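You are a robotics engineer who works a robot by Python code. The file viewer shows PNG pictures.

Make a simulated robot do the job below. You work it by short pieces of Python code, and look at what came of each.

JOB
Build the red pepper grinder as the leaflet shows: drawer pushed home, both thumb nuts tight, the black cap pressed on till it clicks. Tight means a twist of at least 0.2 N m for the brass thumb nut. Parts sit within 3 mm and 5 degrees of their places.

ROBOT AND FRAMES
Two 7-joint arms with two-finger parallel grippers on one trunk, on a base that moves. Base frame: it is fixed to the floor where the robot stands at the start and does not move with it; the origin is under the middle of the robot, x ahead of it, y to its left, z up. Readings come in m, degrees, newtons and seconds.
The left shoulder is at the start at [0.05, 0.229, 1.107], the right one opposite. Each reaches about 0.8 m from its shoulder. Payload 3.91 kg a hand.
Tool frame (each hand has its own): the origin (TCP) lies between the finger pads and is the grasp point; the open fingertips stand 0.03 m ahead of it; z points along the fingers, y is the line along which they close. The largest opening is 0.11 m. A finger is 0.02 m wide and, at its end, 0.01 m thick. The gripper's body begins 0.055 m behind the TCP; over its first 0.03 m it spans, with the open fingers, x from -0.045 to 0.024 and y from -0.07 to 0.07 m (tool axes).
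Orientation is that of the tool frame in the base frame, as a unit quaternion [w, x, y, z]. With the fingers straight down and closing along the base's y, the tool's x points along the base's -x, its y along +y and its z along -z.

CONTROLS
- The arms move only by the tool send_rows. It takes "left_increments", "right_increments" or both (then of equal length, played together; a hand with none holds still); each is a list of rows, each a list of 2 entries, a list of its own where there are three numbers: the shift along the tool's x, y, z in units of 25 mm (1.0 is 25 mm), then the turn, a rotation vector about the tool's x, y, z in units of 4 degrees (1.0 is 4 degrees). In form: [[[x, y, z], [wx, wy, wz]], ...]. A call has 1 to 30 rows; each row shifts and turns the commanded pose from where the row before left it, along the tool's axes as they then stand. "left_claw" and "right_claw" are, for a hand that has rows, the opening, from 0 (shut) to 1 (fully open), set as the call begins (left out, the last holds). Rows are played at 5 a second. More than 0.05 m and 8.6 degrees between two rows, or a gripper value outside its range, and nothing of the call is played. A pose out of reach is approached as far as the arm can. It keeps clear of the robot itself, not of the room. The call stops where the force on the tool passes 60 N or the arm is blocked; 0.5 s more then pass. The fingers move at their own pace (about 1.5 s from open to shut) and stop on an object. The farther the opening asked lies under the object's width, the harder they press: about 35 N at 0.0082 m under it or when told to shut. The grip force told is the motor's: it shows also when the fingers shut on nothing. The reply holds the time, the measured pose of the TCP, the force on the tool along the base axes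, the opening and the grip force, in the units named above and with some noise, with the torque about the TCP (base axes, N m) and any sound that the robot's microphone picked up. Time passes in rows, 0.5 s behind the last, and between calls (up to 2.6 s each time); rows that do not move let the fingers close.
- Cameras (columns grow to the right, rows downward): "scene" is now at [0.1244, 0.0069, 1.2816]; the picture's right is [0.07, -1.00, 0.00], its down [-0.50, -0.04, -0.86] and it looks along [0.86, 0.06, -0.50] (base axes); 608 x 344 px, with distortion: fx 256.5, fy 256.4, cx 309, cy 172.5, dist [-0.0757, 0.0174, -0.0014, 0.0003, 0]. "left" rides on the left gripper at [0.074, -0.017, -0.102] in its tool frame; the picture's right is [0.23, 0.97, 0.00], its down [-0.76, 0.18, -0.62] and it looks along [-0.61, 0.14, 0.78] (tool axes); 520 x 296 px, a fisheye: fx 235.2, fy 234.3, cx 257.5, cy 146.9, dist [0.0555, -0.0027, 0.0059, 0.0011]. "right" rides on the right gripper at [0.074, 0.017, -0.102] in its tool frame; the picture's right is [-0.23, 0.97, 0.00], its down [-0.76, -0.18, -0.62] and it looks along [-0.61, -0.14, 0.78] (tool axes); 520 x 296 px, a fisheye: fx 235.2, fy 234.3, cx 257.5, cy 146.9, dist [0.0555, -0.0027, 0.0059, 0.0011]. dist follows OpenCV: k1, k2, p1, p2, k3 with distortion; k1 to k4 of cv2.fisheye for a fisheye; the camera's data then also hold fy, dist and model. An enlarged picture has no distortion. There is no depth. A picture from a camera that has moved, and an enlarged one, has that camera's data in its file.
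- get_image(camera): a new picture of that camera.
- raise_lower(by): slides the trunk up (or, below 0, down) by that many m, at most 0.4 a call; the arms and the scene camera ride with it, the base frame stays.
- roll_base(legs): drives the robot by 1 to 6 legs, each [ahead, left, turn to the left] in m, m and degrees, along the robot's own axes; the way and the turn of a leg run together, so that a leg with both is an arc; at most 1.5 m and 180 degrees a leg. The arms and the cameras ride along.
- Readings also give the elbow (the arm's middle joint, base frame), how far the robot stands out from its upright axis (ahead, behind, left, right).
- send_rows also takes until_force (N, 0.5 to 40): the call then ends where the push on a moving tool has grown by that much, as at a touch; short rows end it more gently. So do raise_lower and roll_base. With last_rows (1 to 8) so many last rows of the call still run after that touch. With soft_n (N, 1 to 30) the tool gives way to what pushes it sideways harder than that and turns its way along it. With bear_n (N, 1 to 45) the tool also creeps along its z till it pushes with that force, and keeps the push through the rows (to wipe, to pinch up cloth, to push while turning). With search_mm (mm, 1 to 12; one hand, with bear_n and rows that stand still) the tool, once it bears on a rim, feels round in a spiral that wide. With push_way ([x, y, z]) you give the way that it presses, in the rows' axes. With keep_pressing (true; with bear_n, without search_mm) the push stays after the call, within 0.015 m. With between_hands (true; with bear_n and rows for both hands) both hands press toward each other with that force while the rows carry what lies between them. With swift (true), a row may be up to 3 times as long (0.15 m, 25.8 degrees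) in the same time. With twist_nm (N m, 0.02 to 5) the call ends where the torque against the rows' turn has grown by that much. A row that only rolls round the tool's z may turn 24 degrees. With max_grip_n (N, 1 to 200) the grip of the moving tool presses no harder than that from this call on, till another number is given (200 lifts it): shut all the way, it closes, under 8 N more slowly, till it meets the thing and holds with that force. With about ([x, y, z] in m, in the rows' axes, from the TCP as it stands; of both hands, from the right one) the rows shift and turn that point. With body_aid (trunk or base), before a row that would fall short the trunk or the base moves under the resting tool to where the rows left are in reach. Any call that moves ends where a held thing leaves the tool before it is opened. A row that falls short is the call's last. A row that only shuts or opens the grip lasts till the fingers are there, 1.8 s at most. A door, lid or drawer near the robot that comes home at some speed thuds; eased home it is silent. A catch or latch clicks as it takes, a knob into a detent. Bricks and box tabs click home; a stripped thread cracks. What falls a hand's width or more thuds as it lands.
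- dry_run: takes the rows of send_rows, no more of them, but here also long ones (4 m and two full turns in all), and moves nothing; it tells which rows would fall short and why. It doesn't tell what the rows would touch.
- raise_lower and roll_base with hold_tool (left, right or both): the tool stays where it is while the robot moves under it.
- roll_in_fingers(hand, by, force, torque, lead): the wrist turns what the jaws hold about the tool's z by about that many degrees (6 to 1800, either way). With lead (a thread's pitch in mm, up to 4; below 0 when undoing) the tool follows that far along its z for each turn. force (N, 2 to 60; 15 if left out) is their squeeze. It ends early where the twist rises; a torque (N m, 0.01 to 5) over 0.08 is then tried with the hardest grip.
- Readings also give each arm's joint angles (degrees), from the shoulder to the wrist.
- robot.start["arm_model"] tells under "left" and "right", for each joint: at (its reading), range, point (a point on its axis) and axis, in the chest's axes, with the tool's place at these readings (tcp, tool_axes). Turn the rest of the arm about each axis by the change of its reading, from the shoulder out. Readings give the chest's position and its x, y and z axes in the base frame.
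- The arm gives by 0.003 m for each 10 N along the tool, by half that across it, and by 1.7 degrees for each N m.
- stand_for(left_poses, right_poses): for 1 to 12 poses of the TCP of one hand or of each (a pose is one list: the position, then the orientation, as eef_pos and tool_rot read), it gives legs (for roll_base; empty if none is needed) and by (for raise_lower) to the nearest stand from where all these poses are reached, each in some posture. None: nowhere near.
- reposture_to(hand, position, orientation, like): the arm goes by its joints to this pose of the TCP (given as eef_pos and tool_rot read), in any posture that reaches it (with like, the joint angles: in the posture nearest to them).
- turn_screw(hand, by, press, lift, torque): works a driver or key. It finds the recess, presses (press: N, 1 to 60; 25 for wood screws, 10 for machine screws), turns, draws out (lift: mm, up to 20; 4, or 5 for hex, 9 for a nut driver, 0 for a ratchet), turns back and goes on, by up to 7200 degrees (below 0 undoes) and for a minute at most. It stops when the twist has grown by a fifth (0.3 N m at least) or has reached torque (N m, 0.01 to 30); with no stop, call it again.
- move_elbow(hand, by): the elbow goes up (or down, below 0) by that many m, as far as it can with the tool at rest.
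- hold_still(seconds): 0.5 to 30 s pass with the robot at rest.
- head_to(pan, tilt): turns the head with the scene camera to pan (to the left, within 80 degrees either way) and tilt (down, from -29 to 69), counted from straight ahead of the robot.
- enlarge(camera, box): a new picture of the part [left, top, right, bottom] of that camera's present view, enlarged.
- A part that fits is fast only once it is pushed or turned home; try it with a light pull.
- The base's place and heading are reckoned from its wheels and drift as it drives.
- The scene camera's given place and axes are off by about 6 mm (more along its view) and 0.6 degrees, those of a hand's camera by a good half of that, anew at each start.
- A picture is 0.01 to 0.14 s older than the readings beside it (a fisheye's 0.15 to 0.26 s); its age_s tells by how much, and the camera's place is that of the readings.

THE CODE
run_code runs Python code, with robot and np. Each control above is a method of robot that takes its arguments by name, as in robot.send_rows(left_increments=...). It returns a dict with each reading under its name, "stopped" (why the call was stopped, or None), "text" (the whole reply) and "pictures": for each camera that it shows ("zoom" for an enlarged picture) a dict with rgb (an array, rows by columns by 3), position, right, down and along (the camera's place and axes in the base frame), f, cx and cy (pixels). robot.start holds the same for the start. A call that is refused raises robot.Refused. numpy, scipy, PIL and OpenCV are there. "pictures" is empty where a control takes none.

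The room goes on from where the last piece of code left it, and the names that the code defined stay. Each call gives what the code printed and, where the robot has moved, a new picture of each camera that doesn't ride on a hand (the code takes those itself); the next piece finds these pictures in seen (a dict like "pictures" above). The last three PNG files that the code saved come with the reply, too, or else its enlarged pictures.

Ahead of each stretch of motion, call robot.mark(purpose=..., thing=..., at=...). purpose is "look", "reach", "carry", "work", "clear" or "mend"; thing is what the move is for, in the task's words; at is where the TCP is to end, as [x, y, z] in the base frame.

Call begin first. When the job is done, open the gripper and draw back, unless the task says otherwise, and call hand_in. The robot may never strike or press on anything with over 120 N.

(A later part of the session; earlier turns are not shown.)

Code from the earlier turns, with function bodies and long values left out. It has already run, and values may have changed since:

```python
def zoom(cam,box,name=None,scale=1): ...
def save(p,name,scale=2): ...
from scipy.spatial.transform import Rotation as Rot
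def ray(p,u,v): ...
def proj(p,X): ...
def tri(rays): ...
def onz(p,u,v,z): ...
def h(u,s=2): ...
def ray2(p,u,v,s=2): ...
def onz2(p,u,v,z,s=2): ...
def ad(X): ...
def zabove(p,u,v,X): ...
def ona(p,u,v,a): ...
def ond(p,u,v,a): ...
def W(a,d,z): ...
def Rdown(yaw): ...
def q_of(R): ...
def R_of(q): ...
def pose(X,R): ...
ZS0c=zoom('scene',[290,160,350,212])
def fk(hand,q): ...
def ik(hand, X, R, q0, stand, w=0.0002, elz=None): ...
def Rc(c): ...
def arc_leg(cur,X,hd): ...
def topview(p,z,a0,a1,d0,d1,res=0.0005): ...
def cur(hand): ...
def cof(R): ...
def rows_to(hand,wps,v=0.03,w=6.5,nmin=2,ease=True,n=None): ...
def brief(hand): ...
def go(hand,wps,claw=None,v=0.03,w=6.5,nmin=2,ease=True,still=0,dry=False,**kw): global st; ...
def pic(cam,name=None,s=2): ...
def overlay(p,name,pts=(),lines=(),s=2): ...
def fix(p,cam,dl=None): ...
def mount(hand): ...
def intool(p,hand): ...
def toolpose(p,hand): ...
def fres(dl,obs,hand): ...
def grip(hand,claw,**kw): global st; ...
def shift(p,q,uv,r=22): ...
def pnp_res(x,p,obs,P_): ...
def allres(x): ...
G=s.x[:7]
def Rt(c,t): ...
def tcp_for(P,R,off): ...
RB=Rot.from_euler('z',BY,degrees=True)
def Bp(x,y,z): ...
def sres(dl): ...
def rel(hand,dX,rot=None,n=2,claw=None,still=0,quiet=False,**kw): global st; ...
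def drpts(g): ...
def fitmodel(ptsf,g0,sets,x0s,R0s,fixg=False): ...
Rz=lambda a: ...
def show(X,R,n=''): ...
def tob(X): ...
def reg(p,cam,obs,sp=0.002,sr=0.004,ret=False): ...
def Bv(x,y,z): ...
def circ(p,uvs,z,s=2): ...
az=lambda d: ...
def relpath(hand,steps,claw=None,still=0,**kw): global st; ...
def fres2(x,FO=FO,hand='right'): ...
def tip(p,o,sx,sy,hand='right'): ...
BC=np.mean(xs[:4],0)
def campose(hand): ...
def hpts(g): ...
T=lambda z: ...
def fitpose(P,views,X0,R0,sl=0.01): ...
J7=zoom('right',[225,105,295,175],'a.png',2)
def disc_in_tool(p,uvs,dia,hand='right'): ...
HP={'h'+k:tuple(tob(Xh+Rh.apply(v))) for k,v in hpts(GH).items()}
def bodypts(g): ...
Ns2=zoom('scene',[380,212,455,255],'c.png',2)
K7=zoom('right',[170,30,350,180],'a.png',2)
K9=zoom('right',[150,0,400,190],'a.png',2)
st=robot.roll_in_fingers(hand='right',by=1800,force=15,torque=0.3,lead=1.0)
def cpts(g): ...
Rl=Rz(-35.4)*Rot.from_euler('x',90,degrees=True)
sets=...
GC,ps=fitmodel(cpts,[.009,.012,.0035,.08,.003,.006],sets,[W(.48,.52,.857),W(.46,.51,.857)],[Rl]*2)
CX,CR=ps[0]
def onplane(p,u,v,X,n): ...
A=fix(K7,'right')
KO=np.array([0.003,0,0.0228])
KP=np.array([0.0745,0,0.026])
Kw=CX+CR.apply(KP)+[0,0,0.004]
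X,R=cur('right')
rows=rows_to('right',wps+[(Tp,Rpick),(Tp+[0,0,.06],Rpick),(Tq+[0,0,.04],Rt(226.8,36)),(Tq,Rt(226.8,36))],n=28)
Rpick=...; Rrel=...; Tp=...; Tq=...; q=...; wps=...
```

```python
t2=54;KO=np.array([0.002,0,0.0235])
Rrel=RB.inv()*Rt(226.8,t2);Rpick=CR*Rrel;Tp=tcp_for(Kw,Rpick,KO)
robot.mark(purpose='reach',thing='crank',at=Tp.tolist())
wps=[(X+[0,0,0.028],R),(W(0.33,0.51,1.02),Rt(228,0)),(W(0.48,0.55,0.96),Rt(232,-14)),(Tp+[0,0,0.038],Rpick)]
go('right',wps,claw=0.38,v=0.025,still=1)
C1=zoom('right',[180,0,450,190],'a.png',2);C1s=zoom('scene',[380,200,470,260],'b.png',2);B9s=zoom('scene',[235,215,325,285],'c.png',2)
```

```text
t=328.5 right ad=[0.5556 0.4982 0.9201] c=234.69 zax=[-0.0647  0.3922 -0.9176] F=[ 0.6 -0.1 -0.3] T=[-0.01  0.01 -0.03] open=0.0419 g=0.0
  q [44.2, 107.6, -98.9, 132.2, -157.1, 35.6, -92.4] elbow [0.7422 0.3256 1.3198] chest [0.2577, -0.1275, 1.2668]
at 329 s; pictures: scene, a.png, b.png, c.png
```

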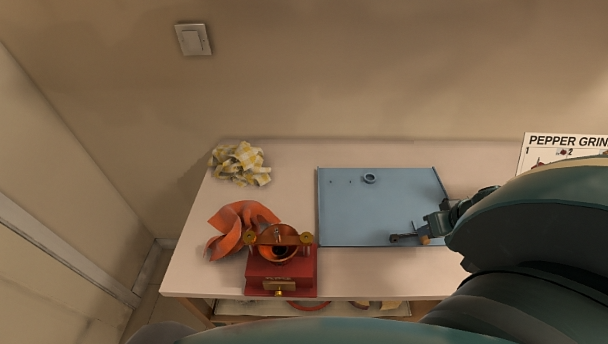

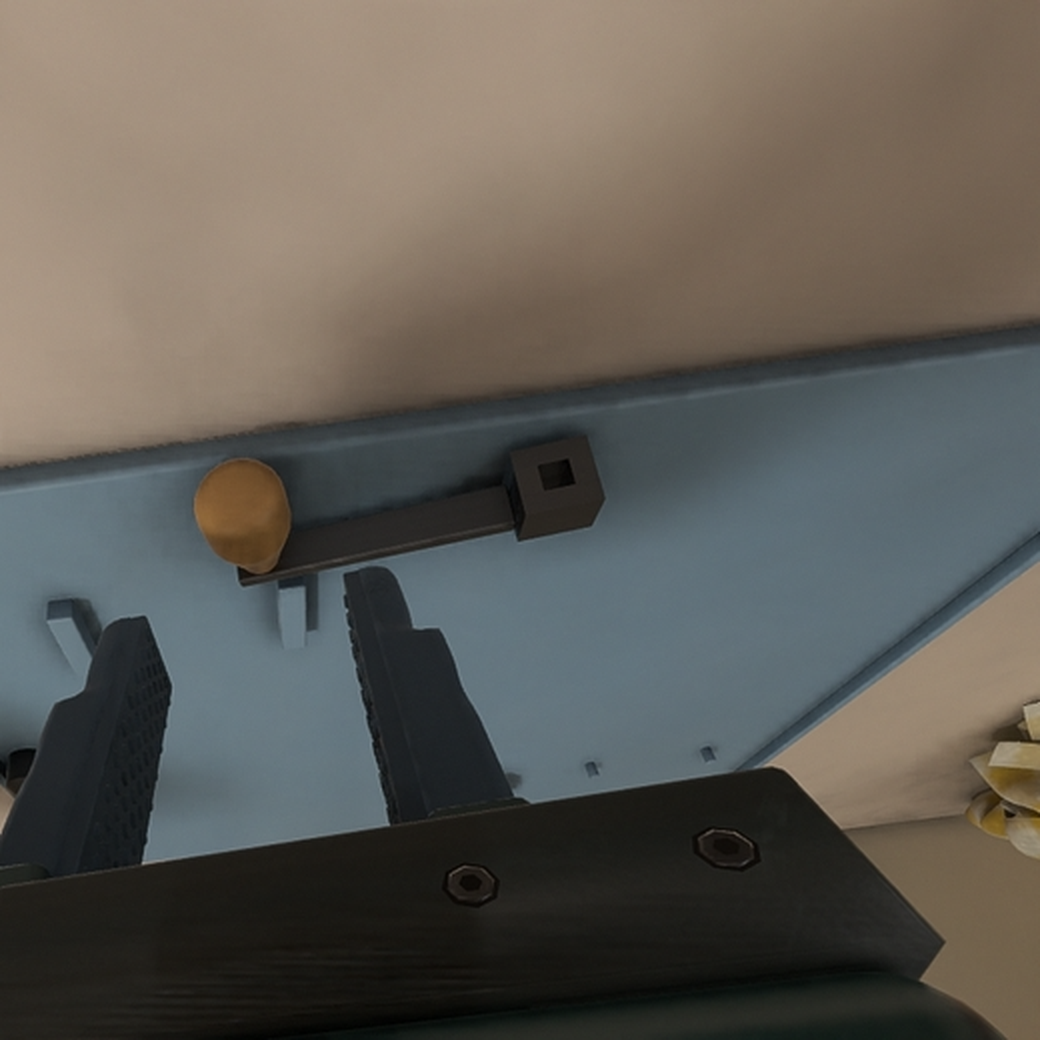

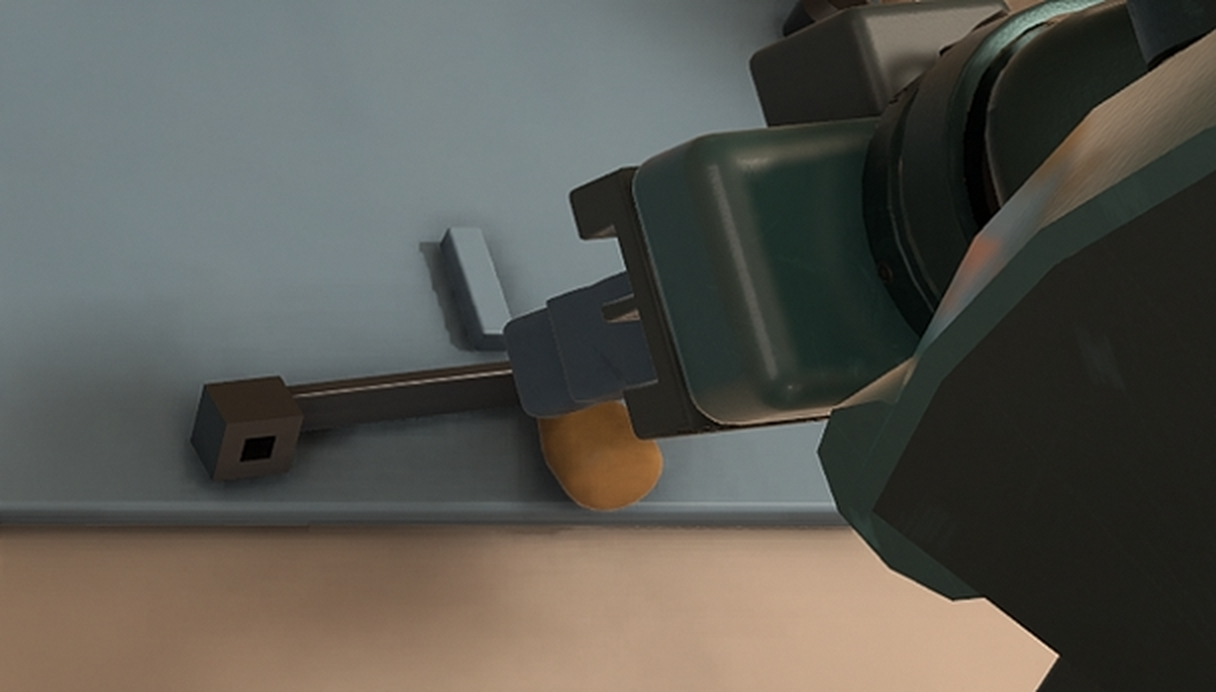

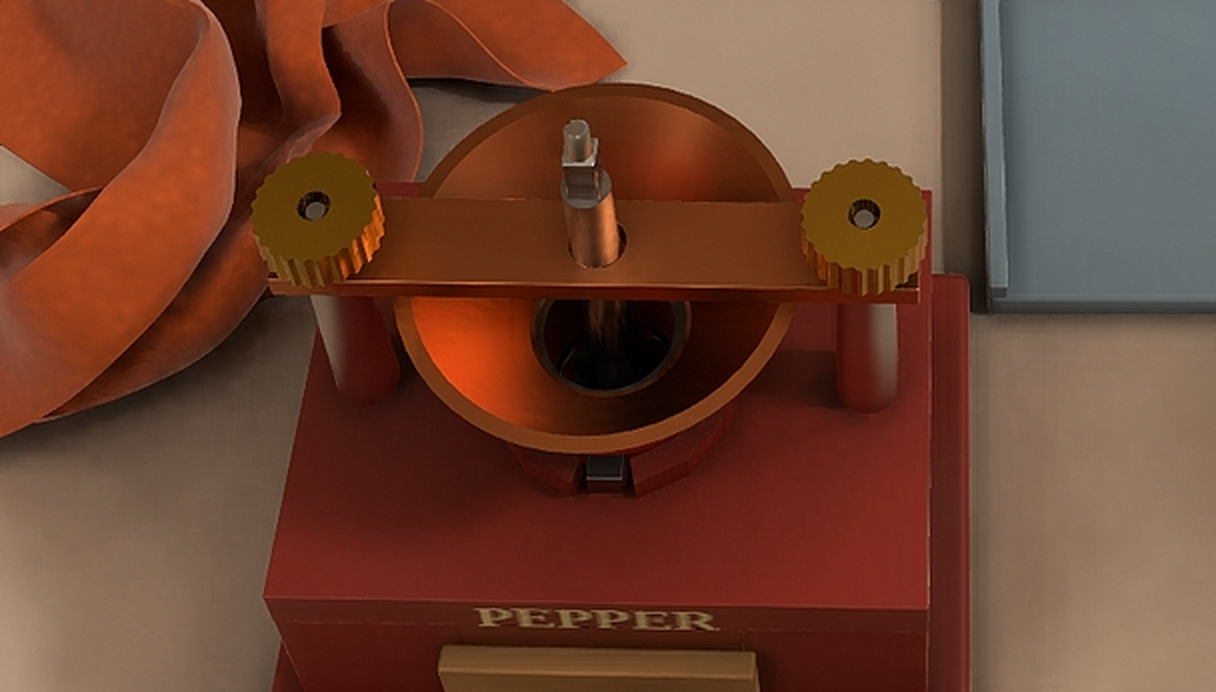

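```python
o1=dict(pm1=(510,453),mm1=(585,434),mp1=(606,498),pp1=(524,514),mp0=(593,526),pp0=(519,541),qpm=(538,464),qmm=(568,458),qmp=(575,483),qpp=(543,490),Ep0=(241,586),Ep1=(240,579))
GC,ps=fitmodel(cpts,GC,[[(C1,'right',o1),sets[0][1]],[sets[0][0]],sets[1]],[CX,CX,W(.46,.51,.857)],[CR]*3)
for p in ps: print(ad(p[0]),[ad(v) for v in p[1].as_matrix().T])
_,p2=fitmodel(cpts,GC,[[(C1,'right',o1)]+sets[0]],[CX],[CR]);print(ad(p2[0][0]))
Xc,Rcam=toolpose(C1,'right');Kw=ps[0][0]+ps[0][1].apply(KP);print(ad(Kw),ad(Xc),(proj(fix(C1,'right'),Kw)+.5)*2)
dX=tcp_for(Kw,Rcam,KO)-Xc;print(ad(dX))
```

```text
g [ 0.0093  0.0125  0.0036  0.0845 -0.0004  0.0029] rms 1.91 max 8.9
[0.4728 0.5205 0.8548] [array([ 0.9914,  0.1242, -0.0418]), array([0.0166, 0.197 , 0.9803]), array([ 0.13  , -0.9725,  0.1932])]
[0.4828 0.5309 0.836 ] [array([ 0.992 ,  0.1216, -0.0324]), array([0.0046, 0.2226, 0.9749]), array([ 0.1258, -0.9673,  0.2203])]
[0.4784 0.5343 0.838 ] [array([ 0.9897,  0.1407, -0.0269]), array([-0.0018,  0.1997,  0.9798]), array([ 0.1433, -0.9697,  0.1979])]
g [ 0.0089  0.0121  0.0035  0.0834 -0.002   0.0012] rms 2.75 max 9.7
[0.4744 0.5178 0.8575]
[0.55   0.5045 0.8567] [0.5546 0.4979 0.9188] [246.8474 506.8936]
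[-0.0033 -0.0008 -0.0397]
at 329 s; pictures: none, as the robot has not moved
```

```python
GC=np.array([.009,.0122,.0035,.081,0,.003])
o2=dict(mp0=(204,384),pp0=(281,376),pp1=(303,415),mp1=(225,423),mm1=(213,480),pm1=(289,471),mm0=(190,438),qmp=(245,438),qpp=(275,435),qpm=(270,457),qmm=(240,461))
for vs in ([(C1,'right',o1)],[(C1,'right',o1),(C1s,'scene',o2)]):
    _,p2=fitmodel(cpts,GC,[vs],[CX],[CR],fixg=True);p=p2[0];print(ad(p[0]),[ad(v) for v in p[1].as_matrix().T])
    Kw=p[0]+p[1].apply(KP);print(ad(Kw),(proj(fix(C1,'right'),Kw)+.5)*2,ad(tcp_for(Kw,Rcam,KO)-Xc))
print((proj(fix(C1s,'scene'),Xc+Rcam.apply([[.0098,.031,.03],[-.0098,.031,.03]]))+.5)*2)
```

```text
g [  0.009  -27.5488  13.4041   0.4943   0.3353   0.0867] rms 0.99 max 2.1
[0.4738 0.5184 0.8568] [array([ 0.9887,  0.1365, -0.0615]), array([0.0332, 0.2005, 0.9791]), array([ 0.146 , -0.9701,  0.1937])]
[0.5513 0.5033 0.8573] [241.4621 505.6104] [-0.0021 -0.002  -0.0392]
g [ 0.009  -3.9997  3.6031 -8.4945  0.0509 -0.0452] rms 1.59 max 3.1
[0.4743 0.518  0.8575] [array([ 0.9898,  0.13  , -0.0581]), array([0.0291, 0.2146, 0.9763]), array([ 0.1394, -0.968 ,  0.2086])]
[0.5517 0.5025 0.8586] [239.9243 507.3782] [-0.0016 -0.0028 -0.0378]
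[[516.9365 417.4076]
 [492.9971 325.2634]]
at 329 s; pictures: none, as the robot has not moved
```

```python
dX=W(-0.0022,-0.0024,-0.0378)
relpath('right',[(dX*[1,1,.45],2),(dX*[0,0,.55],4)],still=1)
C2=zoom('right',[180,20,450,200],'a.png',2)
if np.linalg.norm(st['right_contact_force'])<3 and not st['stopped']:
    grip('right',0)
C3=zoom('right',[180,20,450,200],'b.png',2);C3s=zoom('scene',[380,200,470,260],'c.png',2)
```

```text
t=330.2 right ad=[0.5535 0.4969 0.8813] c=234.69 zax=[-0.0647  0.3922 -0.9176] F=[-0.1 -1.  -0.7] T=[-0.01  0.02 -0.02] open=0.0419 g=0.0
  q [57.0, 102.0, -115.0, 127.3, -163.9, 36.3, -88.4] elbow [0.741  0.3396 1.2845] chest [0.2576, -0.1275, 1.2668]
t=330.9 right ad=[0.5534 0.497  0.8814] c=234.69 zax=[-0.0647  0.3922 -0.9176] F=[0.2 0.3 0.5] T=[0.02 0.03 0.04] open=0.0203 g=35.2
  q [56.9, 102.0, -115.0, 127.3, -163.9, 36.3, -88.4] elbow [0.741  0.3396 1.2845] chest [0.2576, -0.1275, 1.2668]
at 331 s; pictures: scene, a.png, b.png, c.png
```

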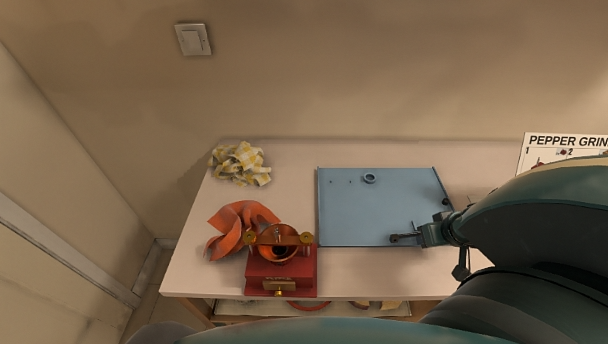

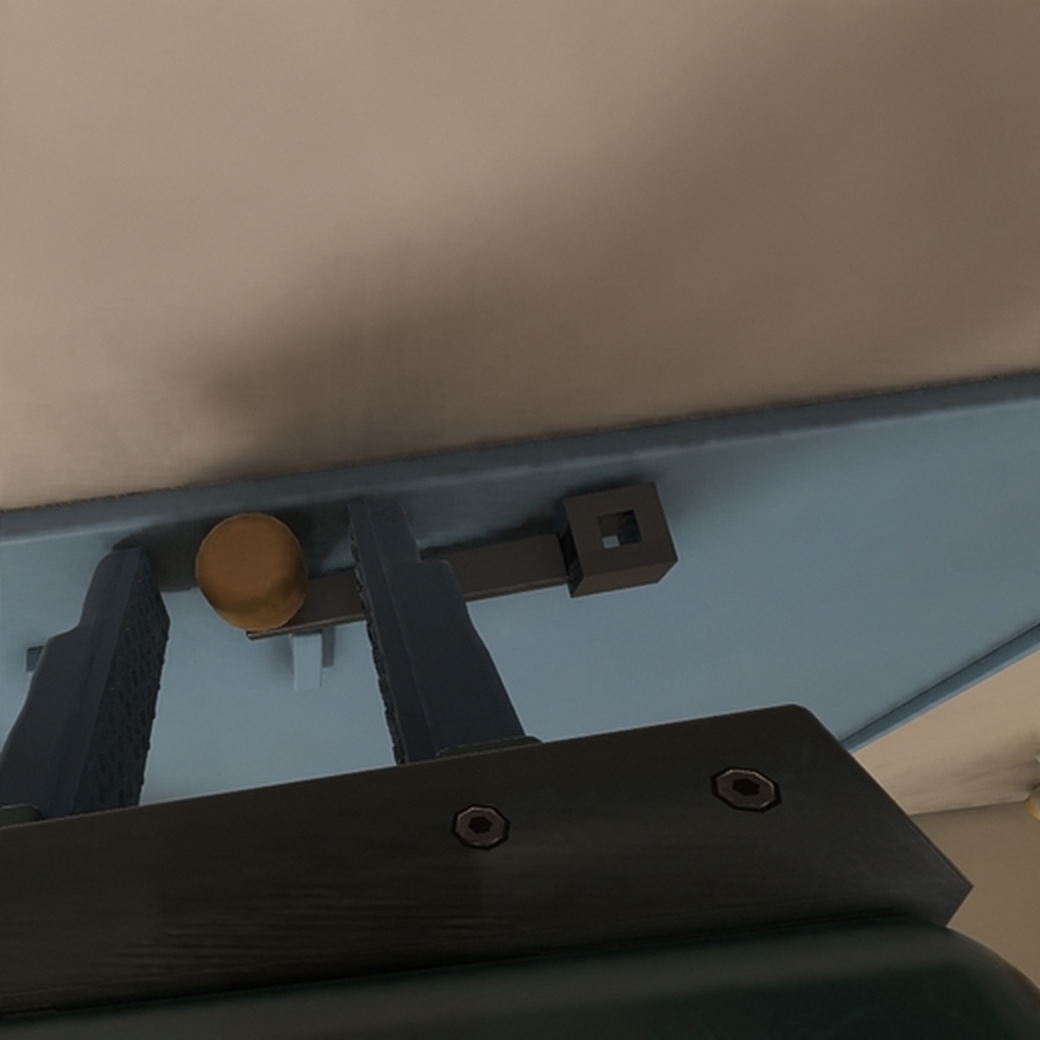

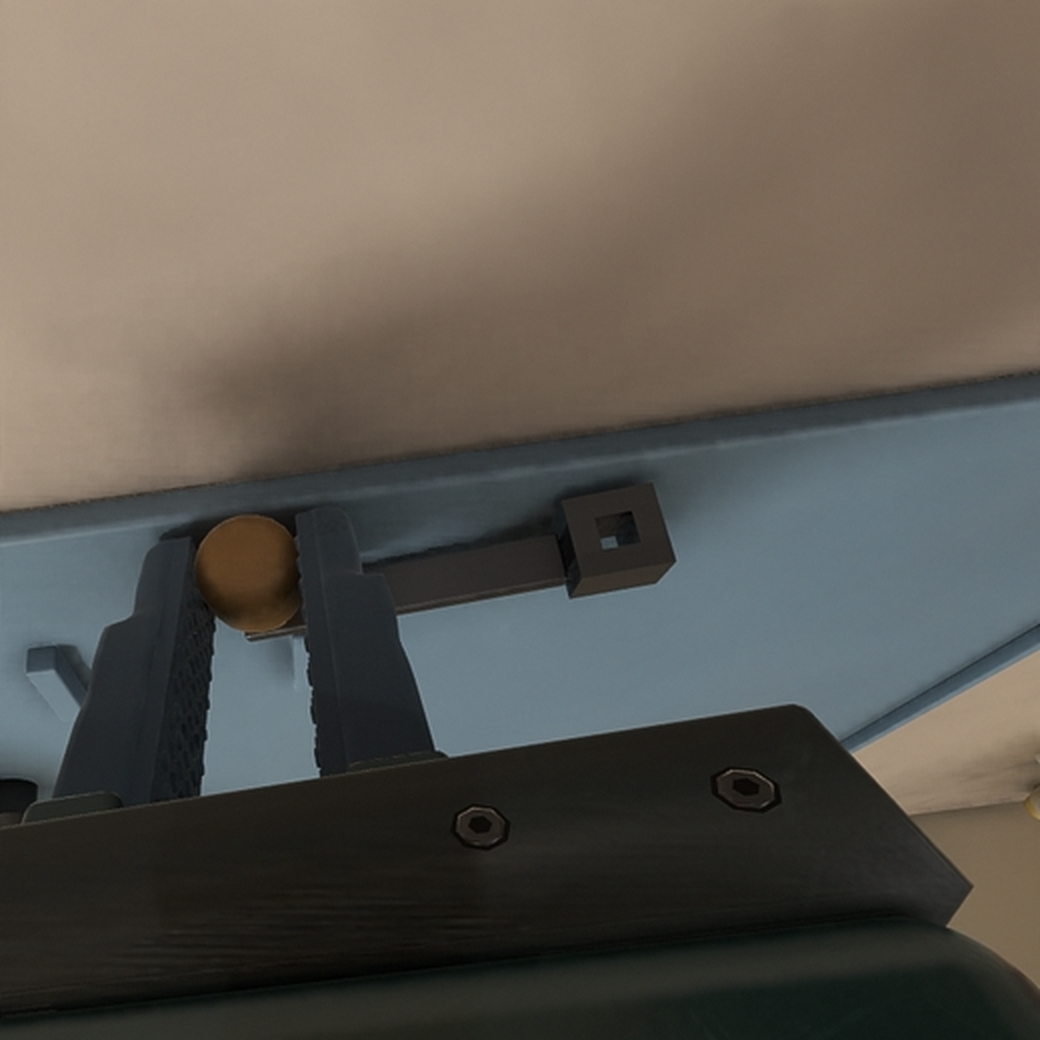

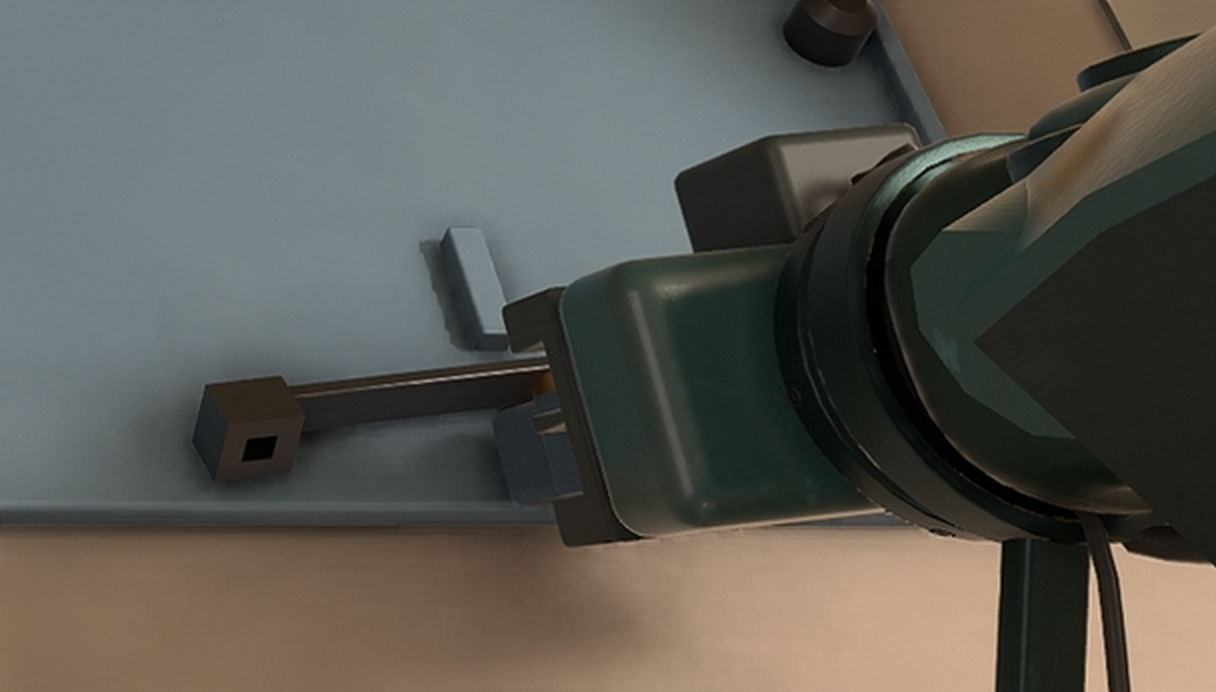

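```python
X,R=cur('right');Rq=Rt(226.8,t2)
Tq=lambda z:tcp_for(Bp(0.0745,0,z+0.026),Rq,KO)
robot.mark(purpose='carry',thing='crank',at=Tq(0.0804).tolist())
go('right',[(X+W(0,0.004,0.03),R)],v=0.012,ease=False)
C4=zoom('right',[180,20,450,200]);sh=shift(C3,C4,(618,540));print(sh)
if np.abs(sh[0]).max()<25 and not st['stopped']:
    go('right',[(W(0.48,0.54,0.99),Rt(231,5)),(W(0.37,0.495,1.07),Rt(228,42)),(Tq(0.125),Rq),(Tq(0.117),Rq)],v=0.022,w=5.5,still=2)
C5=zoom('right',[180,20,450,200],'a.png',2);C5s=zoom('scene',[245,195,345,285],'b.png',2);C5l=zoom('left',[95,0,190,70],'c.png',2)
```

```text
t=331.9 right ad=[0.5532 0.5015 0.9124] c=234.71 zax=[-0.0636  0.3899 -0.9187] F=[ 0.5  0.  -0.9] T=[ 0.   -0.04 -0.01] open=0.0203 g=34.9
  q [55.3, 106.8, -108.2, 130.9, -154.9, 37.1, -96.8] elbow [0.7491 0.3195 1.3033] chest [0.2576, -0.1275, 1.2667]
(array([0., 0.]), 0.88)
t=336.3 right ad=[0.2779 0.4648 1.0634] c=226.82 zax=[-0.0314 -0.806  -0.5911] F=[ 0.5  1.  -0.7] T=[ 0.03 -0.    0.01] open=0.0203 g=35.0
  q [68.4, 52.3, -77.4, 97.0, -51.2, 100.4, -101.8] elbow [0.5624 0.5106 1.1944] chest [0.2576, -0.1275, 1.2668]
at 336 s; pictures: scene, a.png, b.png, c.png
```

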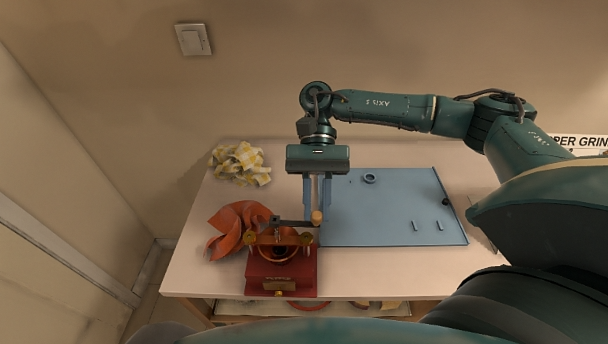

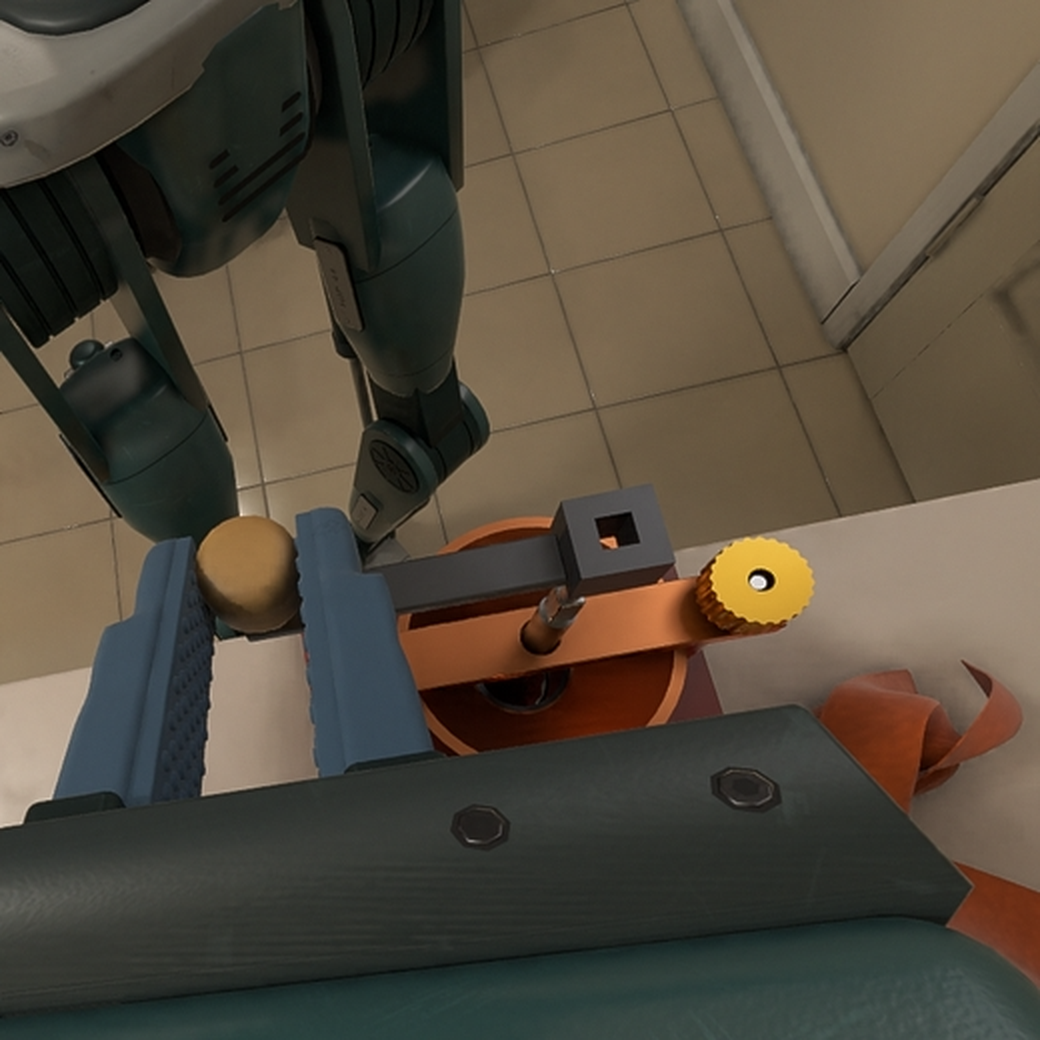

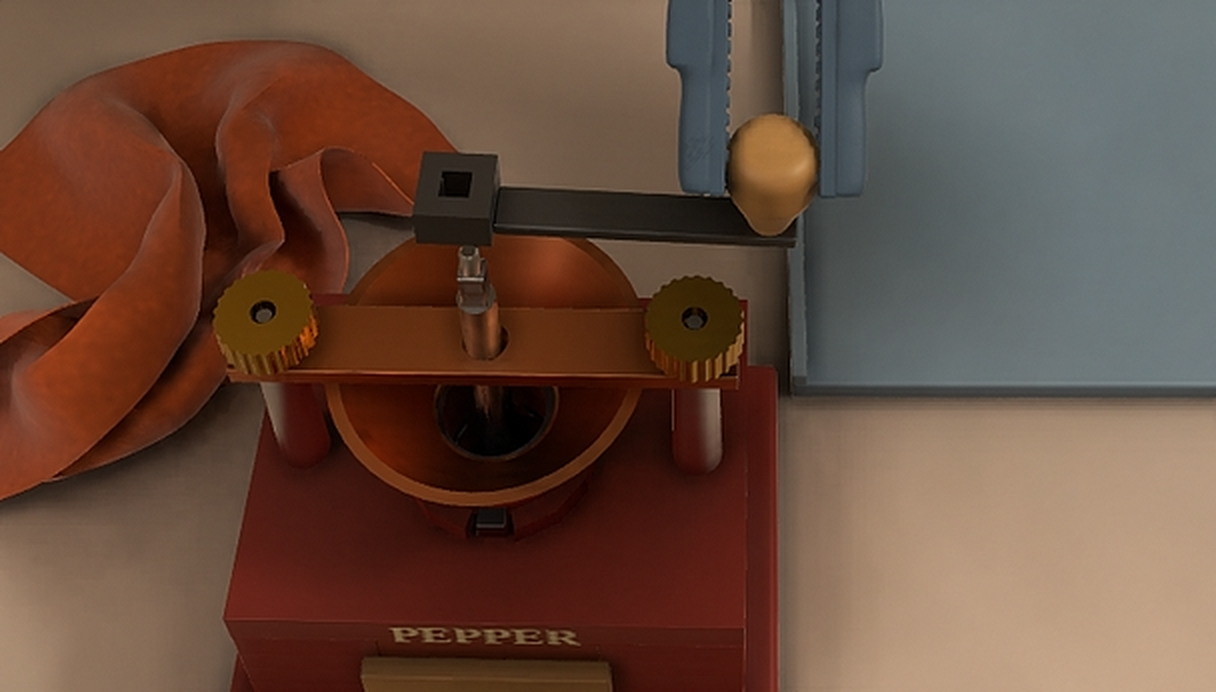

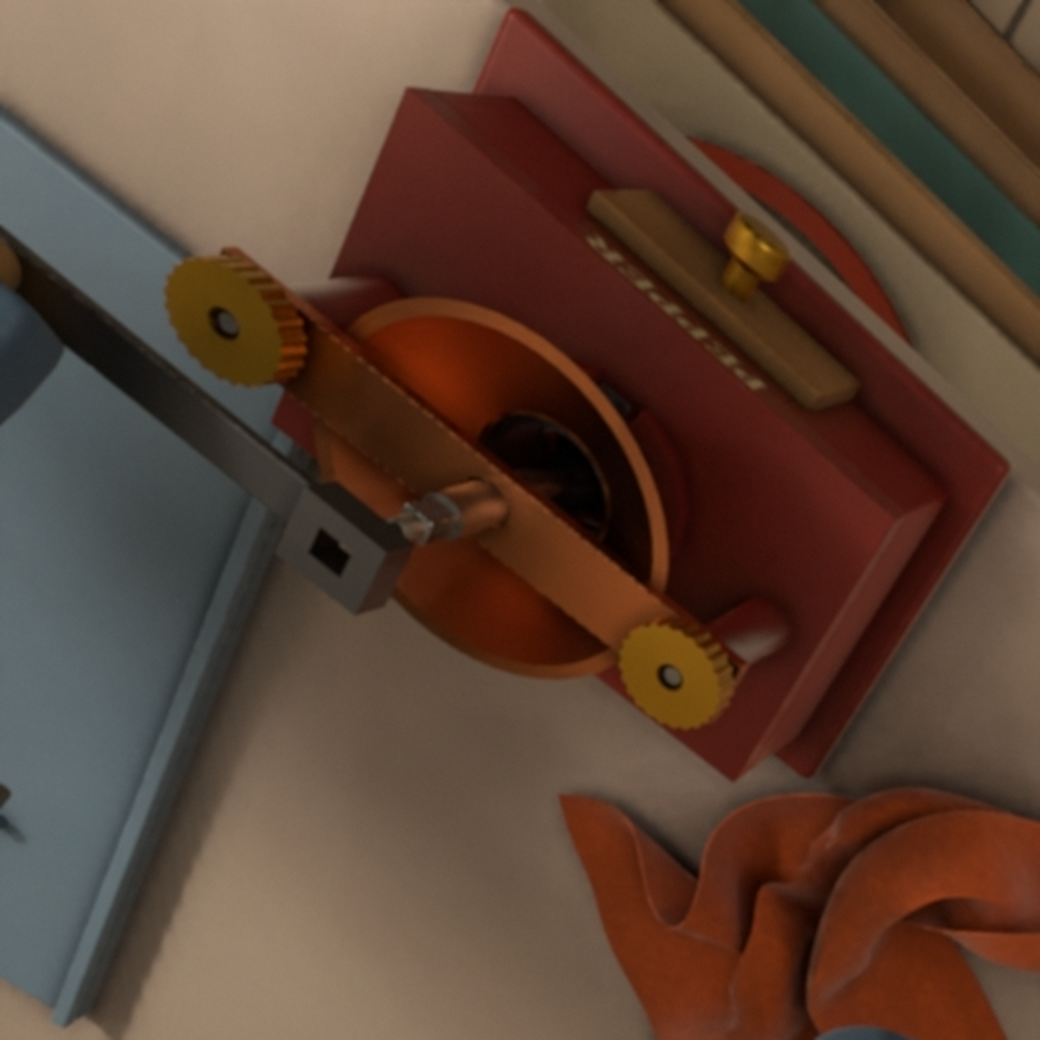

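```python
C5z=zoom('right',[310,105,410,165],'a.png',2);C5sz=zoom('scene',[260,208,325,250],'b.png',2)
Hk=reg(K9,'right',dict(FR=(268,577),BR=(624,497),TIP=(318,338),hHC=(352,283)))
C5sq=zoom('scene',[268,222,288,238],'c.png',2)
```

```text
reg right [-0.0007 -0.0002  0.0001 -0.0032 -0.0037  0.0022] 0.8
at 336 s; pictures: a.png, b.png, c.png
```

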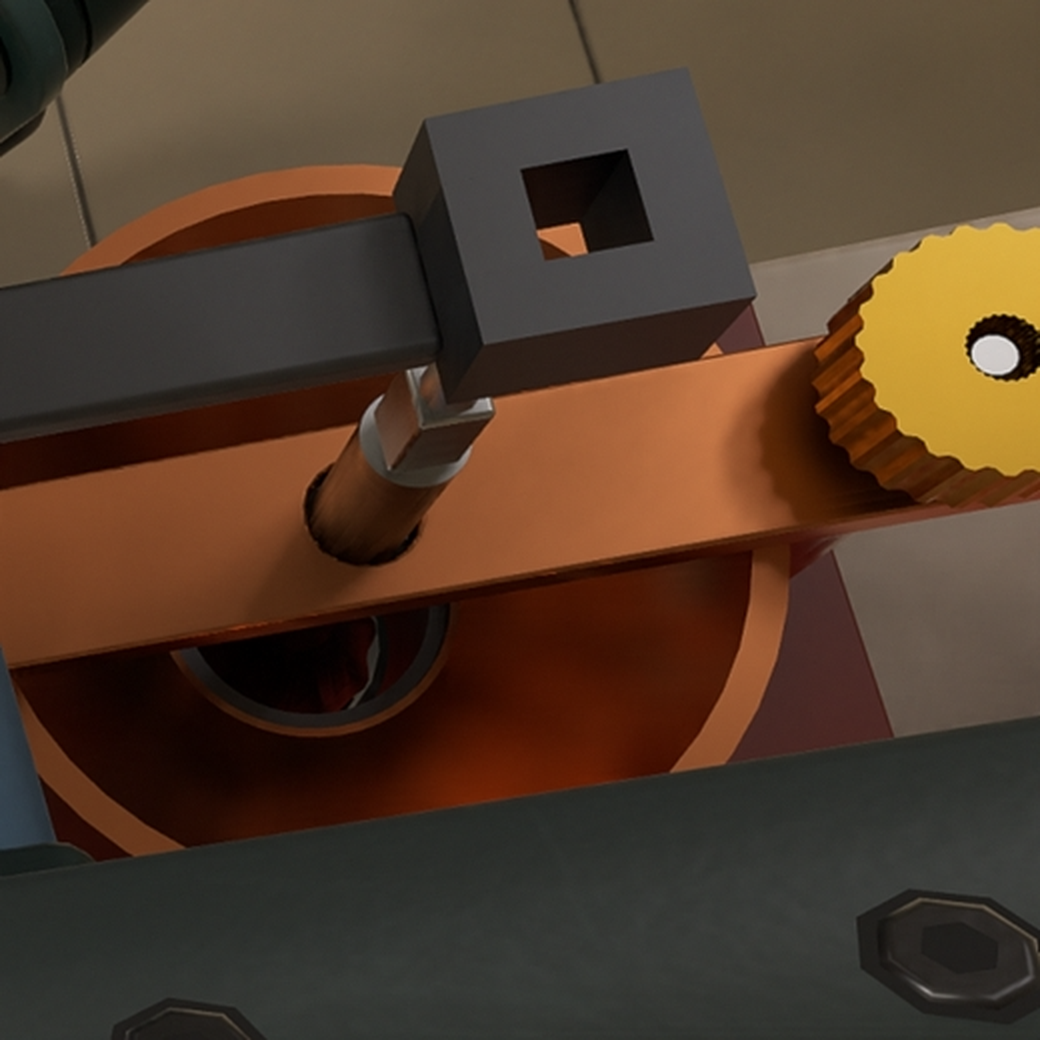

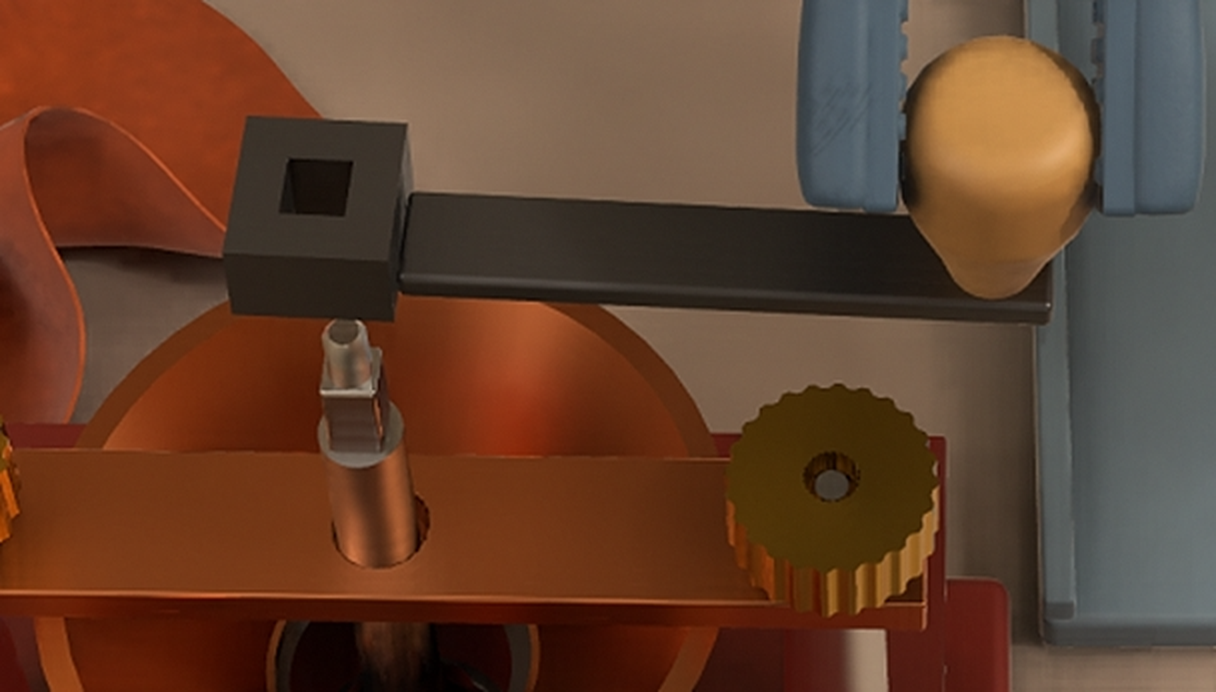

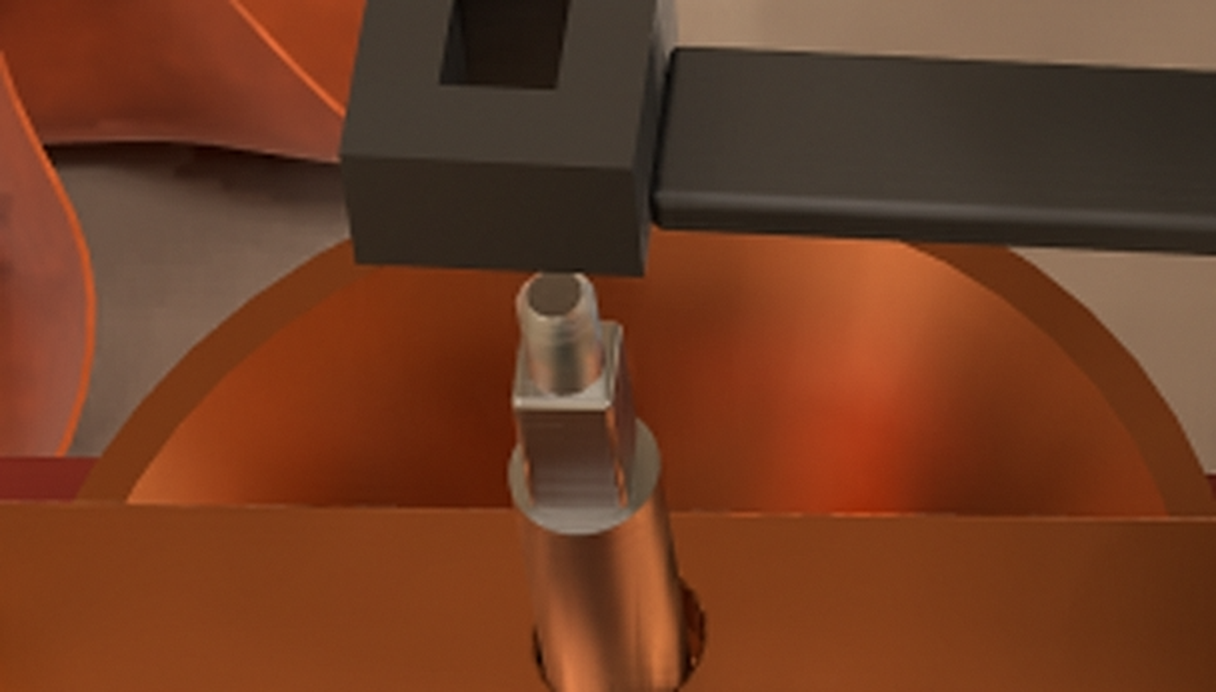

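```python
HP['SHO']=(0.0003,0.0005,0.0804);HP['NL']=(-G[1],0,0.0731);HP['NR']=(G[1],0,0.0731)
Hr=reg(C5z,'right',dict(SL=(995,355),hHC=(363,510),SHO=(416,440)))
dS=reg(C5s,'scene',dict(FL=(222,619),FR=(746,629),BR=(748,300),SR=(694,321),SL=(263,315),TIP=(468,252)),ret=True);Sr=fix(C5sz,'scene',dS)
Lr=reg(C5l,'left',dict(FR=(407,88),FL=(898,517),BL=(735,782),BR=(272,422),SL=(672,676),SR=(230,322)))
CH=dict(pm1=(426,120),mm1=(688,67),mp1=(756,298),pp1=(483,345),pm0=(393,193),pp0=(446,405),qpm=(520,169),qmm=(628,148),qmp=(654,241),qpp=(544,261))
Xk,Rk_=fitpose(cpts(GC),[(Hr,CH),(Sr,dict(mp1=(246,115),pp1=(408,122),pm1=(389,262),mm1=(223,255),mm0=(232,314),pm0=(393,321),qmp=(288,158),qpp=(354,160),qpm=(345,216),qmm=(279,214),Em0=(1049,325))),(Lr,dict(mp1=(357,614),pp1=(275,551),pm1=(307,485),mm1=(389,549)))],Bp(0,0,.117),RB,sl=1)
q=[tob(onz2(Hr,*uv,BC[2]+.093)) for uv in [(407,371),(421,426),(494,416)]];print(q,az(q[1]-q[0]),az(q[1]-q[2]))
A=fix(J7,'right');q=[tob(onz2(A,*uv,BC[2]+.093)) for uv in [(392,178),(550,144),(581,278)]];print(az(q[1]-q[0]),az(q[2]-q[1]))
S=fix(C5sq,'scene',dS);q=[tob(onz2(S,*uv,BC[2]+.093)) for uv in [(513,404),(612,407),(622,323)]];print(q,az(q[1]-q[0]),az(q[2]-q[1]),tob(onz2(S,554,294,BC[2]+.1016)))
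```

```text
reg right [-0.0029 -0.0003 -0.0028 -0.009   0.0016 -0.0023] 3.0
reg scene [ 0.0007  0.0003  0.0002  0.0002 -0.0001  0.0023] 1.0
reg left [ 0.0002 -0.0002  0.0002 -0.0009 -0.0017  0.0009] 2.3
in body [-0.0003  0.0005  0.1184] rot [ 0.12  1.22 -1.08] res 8.1
[array([ 0.0033, -0.0021,  0.093 ]), array([0.0034, 0.0033, 0.093 ]), array([-0.0029,  0.0036,  0.093 ])] 89.22094325907197 -2.8927176562902805
90.92617936849707 -0.8826092226391646
[array([-0.0028, -0.0023,  0.093 ]), array([ 0.0037, -0.0025,  0.093 ]), array([0.0037, 0.0039, 0.093 ])] -1.0553325172419457 90.16078431462483 [0.0004 0.0006 0.1016]
at 336 s; pictures: none, as the robot has not moved
```

```python
X,R=cur('right');w=Bv(-0.1,-1.2,0.4)
dX=Bv(0.0007,0.0001,0.1035-0.1184)+np.cross(np.radians(w),X-Xk)
rel('right',dX,rot=w,n=3,still=2)
C6z=zoom('right',[310,105,410,165],'a.png',2);C6sz=zoom('scene',[260,208,325,250],'b.png',2)
```

```text
t=337.4 right ad=[0.2774 0.4664 1.0491] c=225.38 zax=[-0.0119 -0.8063 -0.5914] F=[-0.2 -0.3  0.2] T=[-0.   -0.01 -0.01] open=0.0203 g=34.8
  q [67.5, 51.1, -78.3, 95.5, -52.7, 100.6, -102.4] elbow [0.5564 0.5143 1.1927] chest [0.2577, -0.1276, 1.2668]
at 337 s; pictures: scene, a.png, b.png
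```

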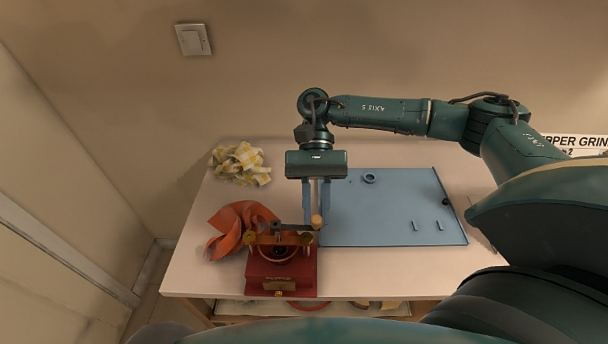

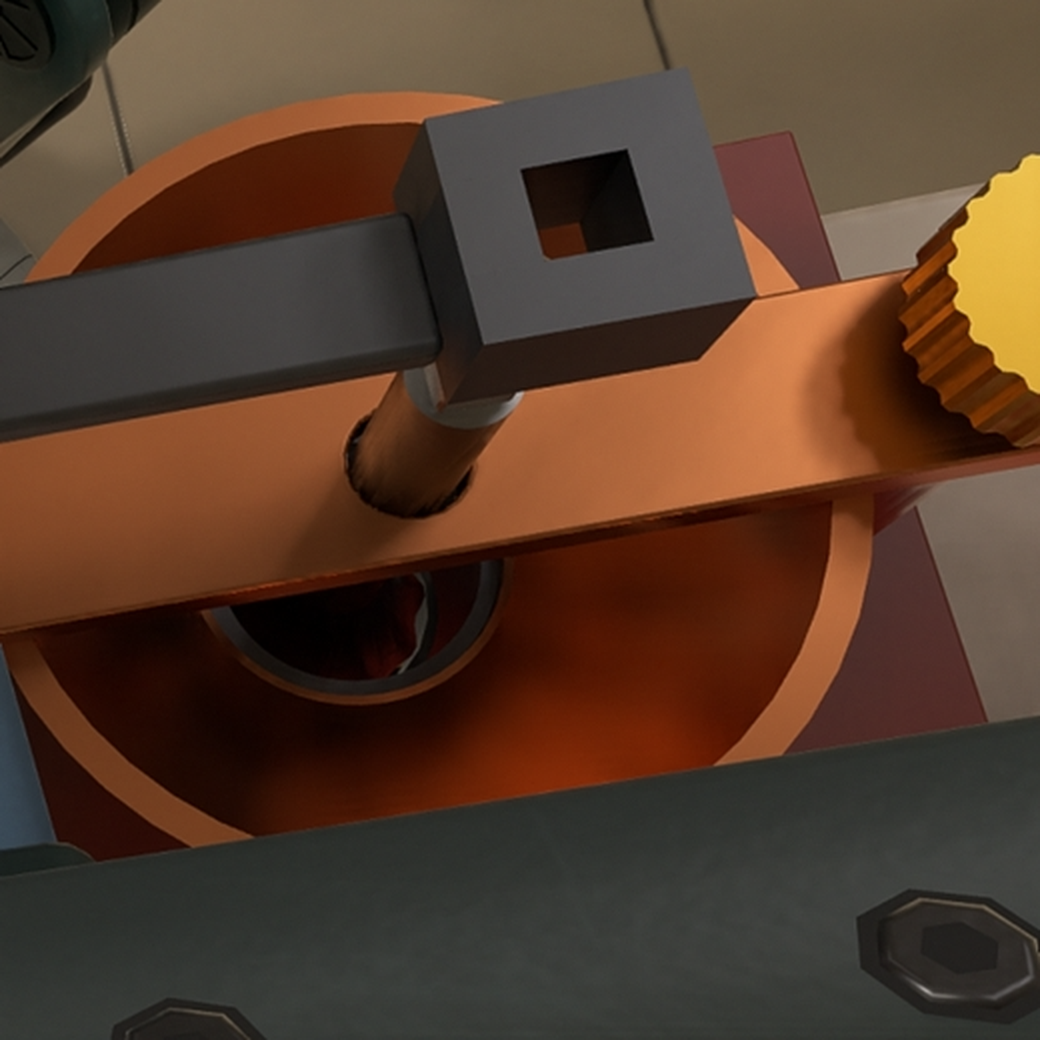

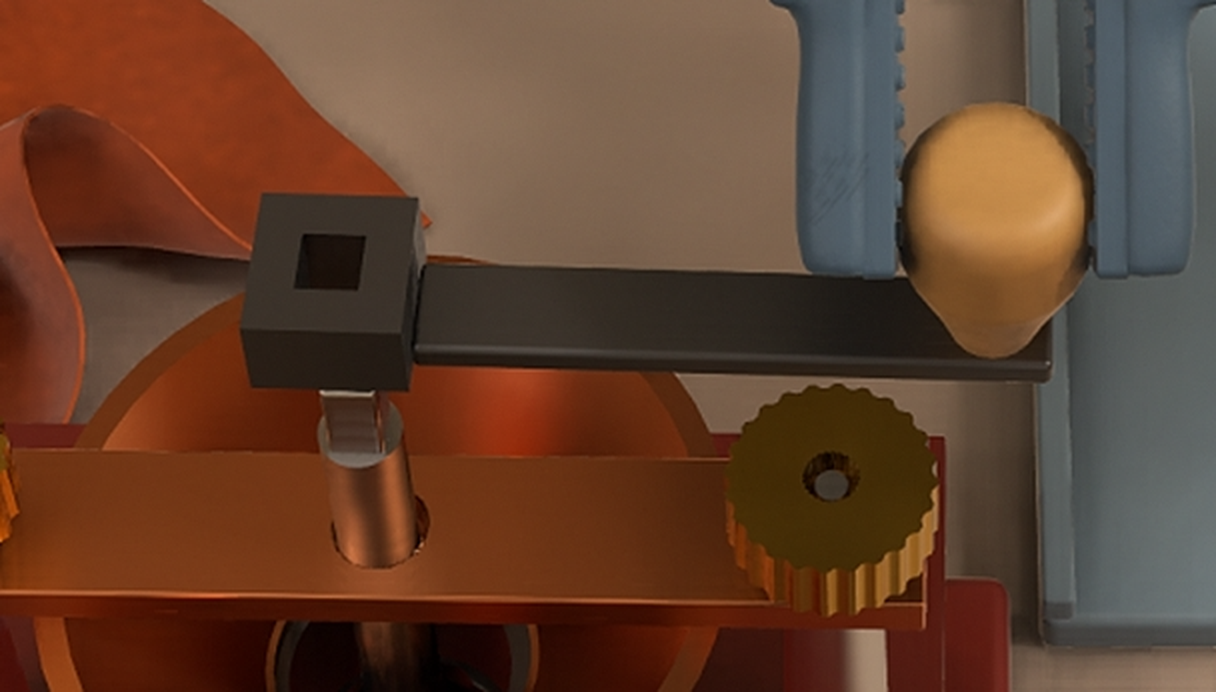

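```python
z0=cur('right')[0][2]
relpath('right',[(Bv(0.0006,0,-0.0005),1),(Bv(0,0,-0.0085),4)],until_force=2.5,still=1)
print(cur('right')[0][2]-z0)
C7z=zoom('right',[310,105,410,165],'a.png',2);C7sz=zoom('scene',[260,208,325,250],'b.png',2)
```

```text
t=338.8 right ad=[0.2775 0.4673 1.0402] c=225.54 zax=[-0.0111 -0.8061 -0.5917] F=[-0.4 -0.3 -0.2] T=[ 0.01 -0.01 -0.02] open=0.0203 g=34.5
  q [66.5, 51.1, -78.6, 95.0, -53.6, 100.1, -103.5] elbow [0.559  0.5117 1.1872] chest [0.2577, -0.1275, 1.2668]
-0.008899999999999908
at 339 s; pictures: scene, a.png, b.png
```

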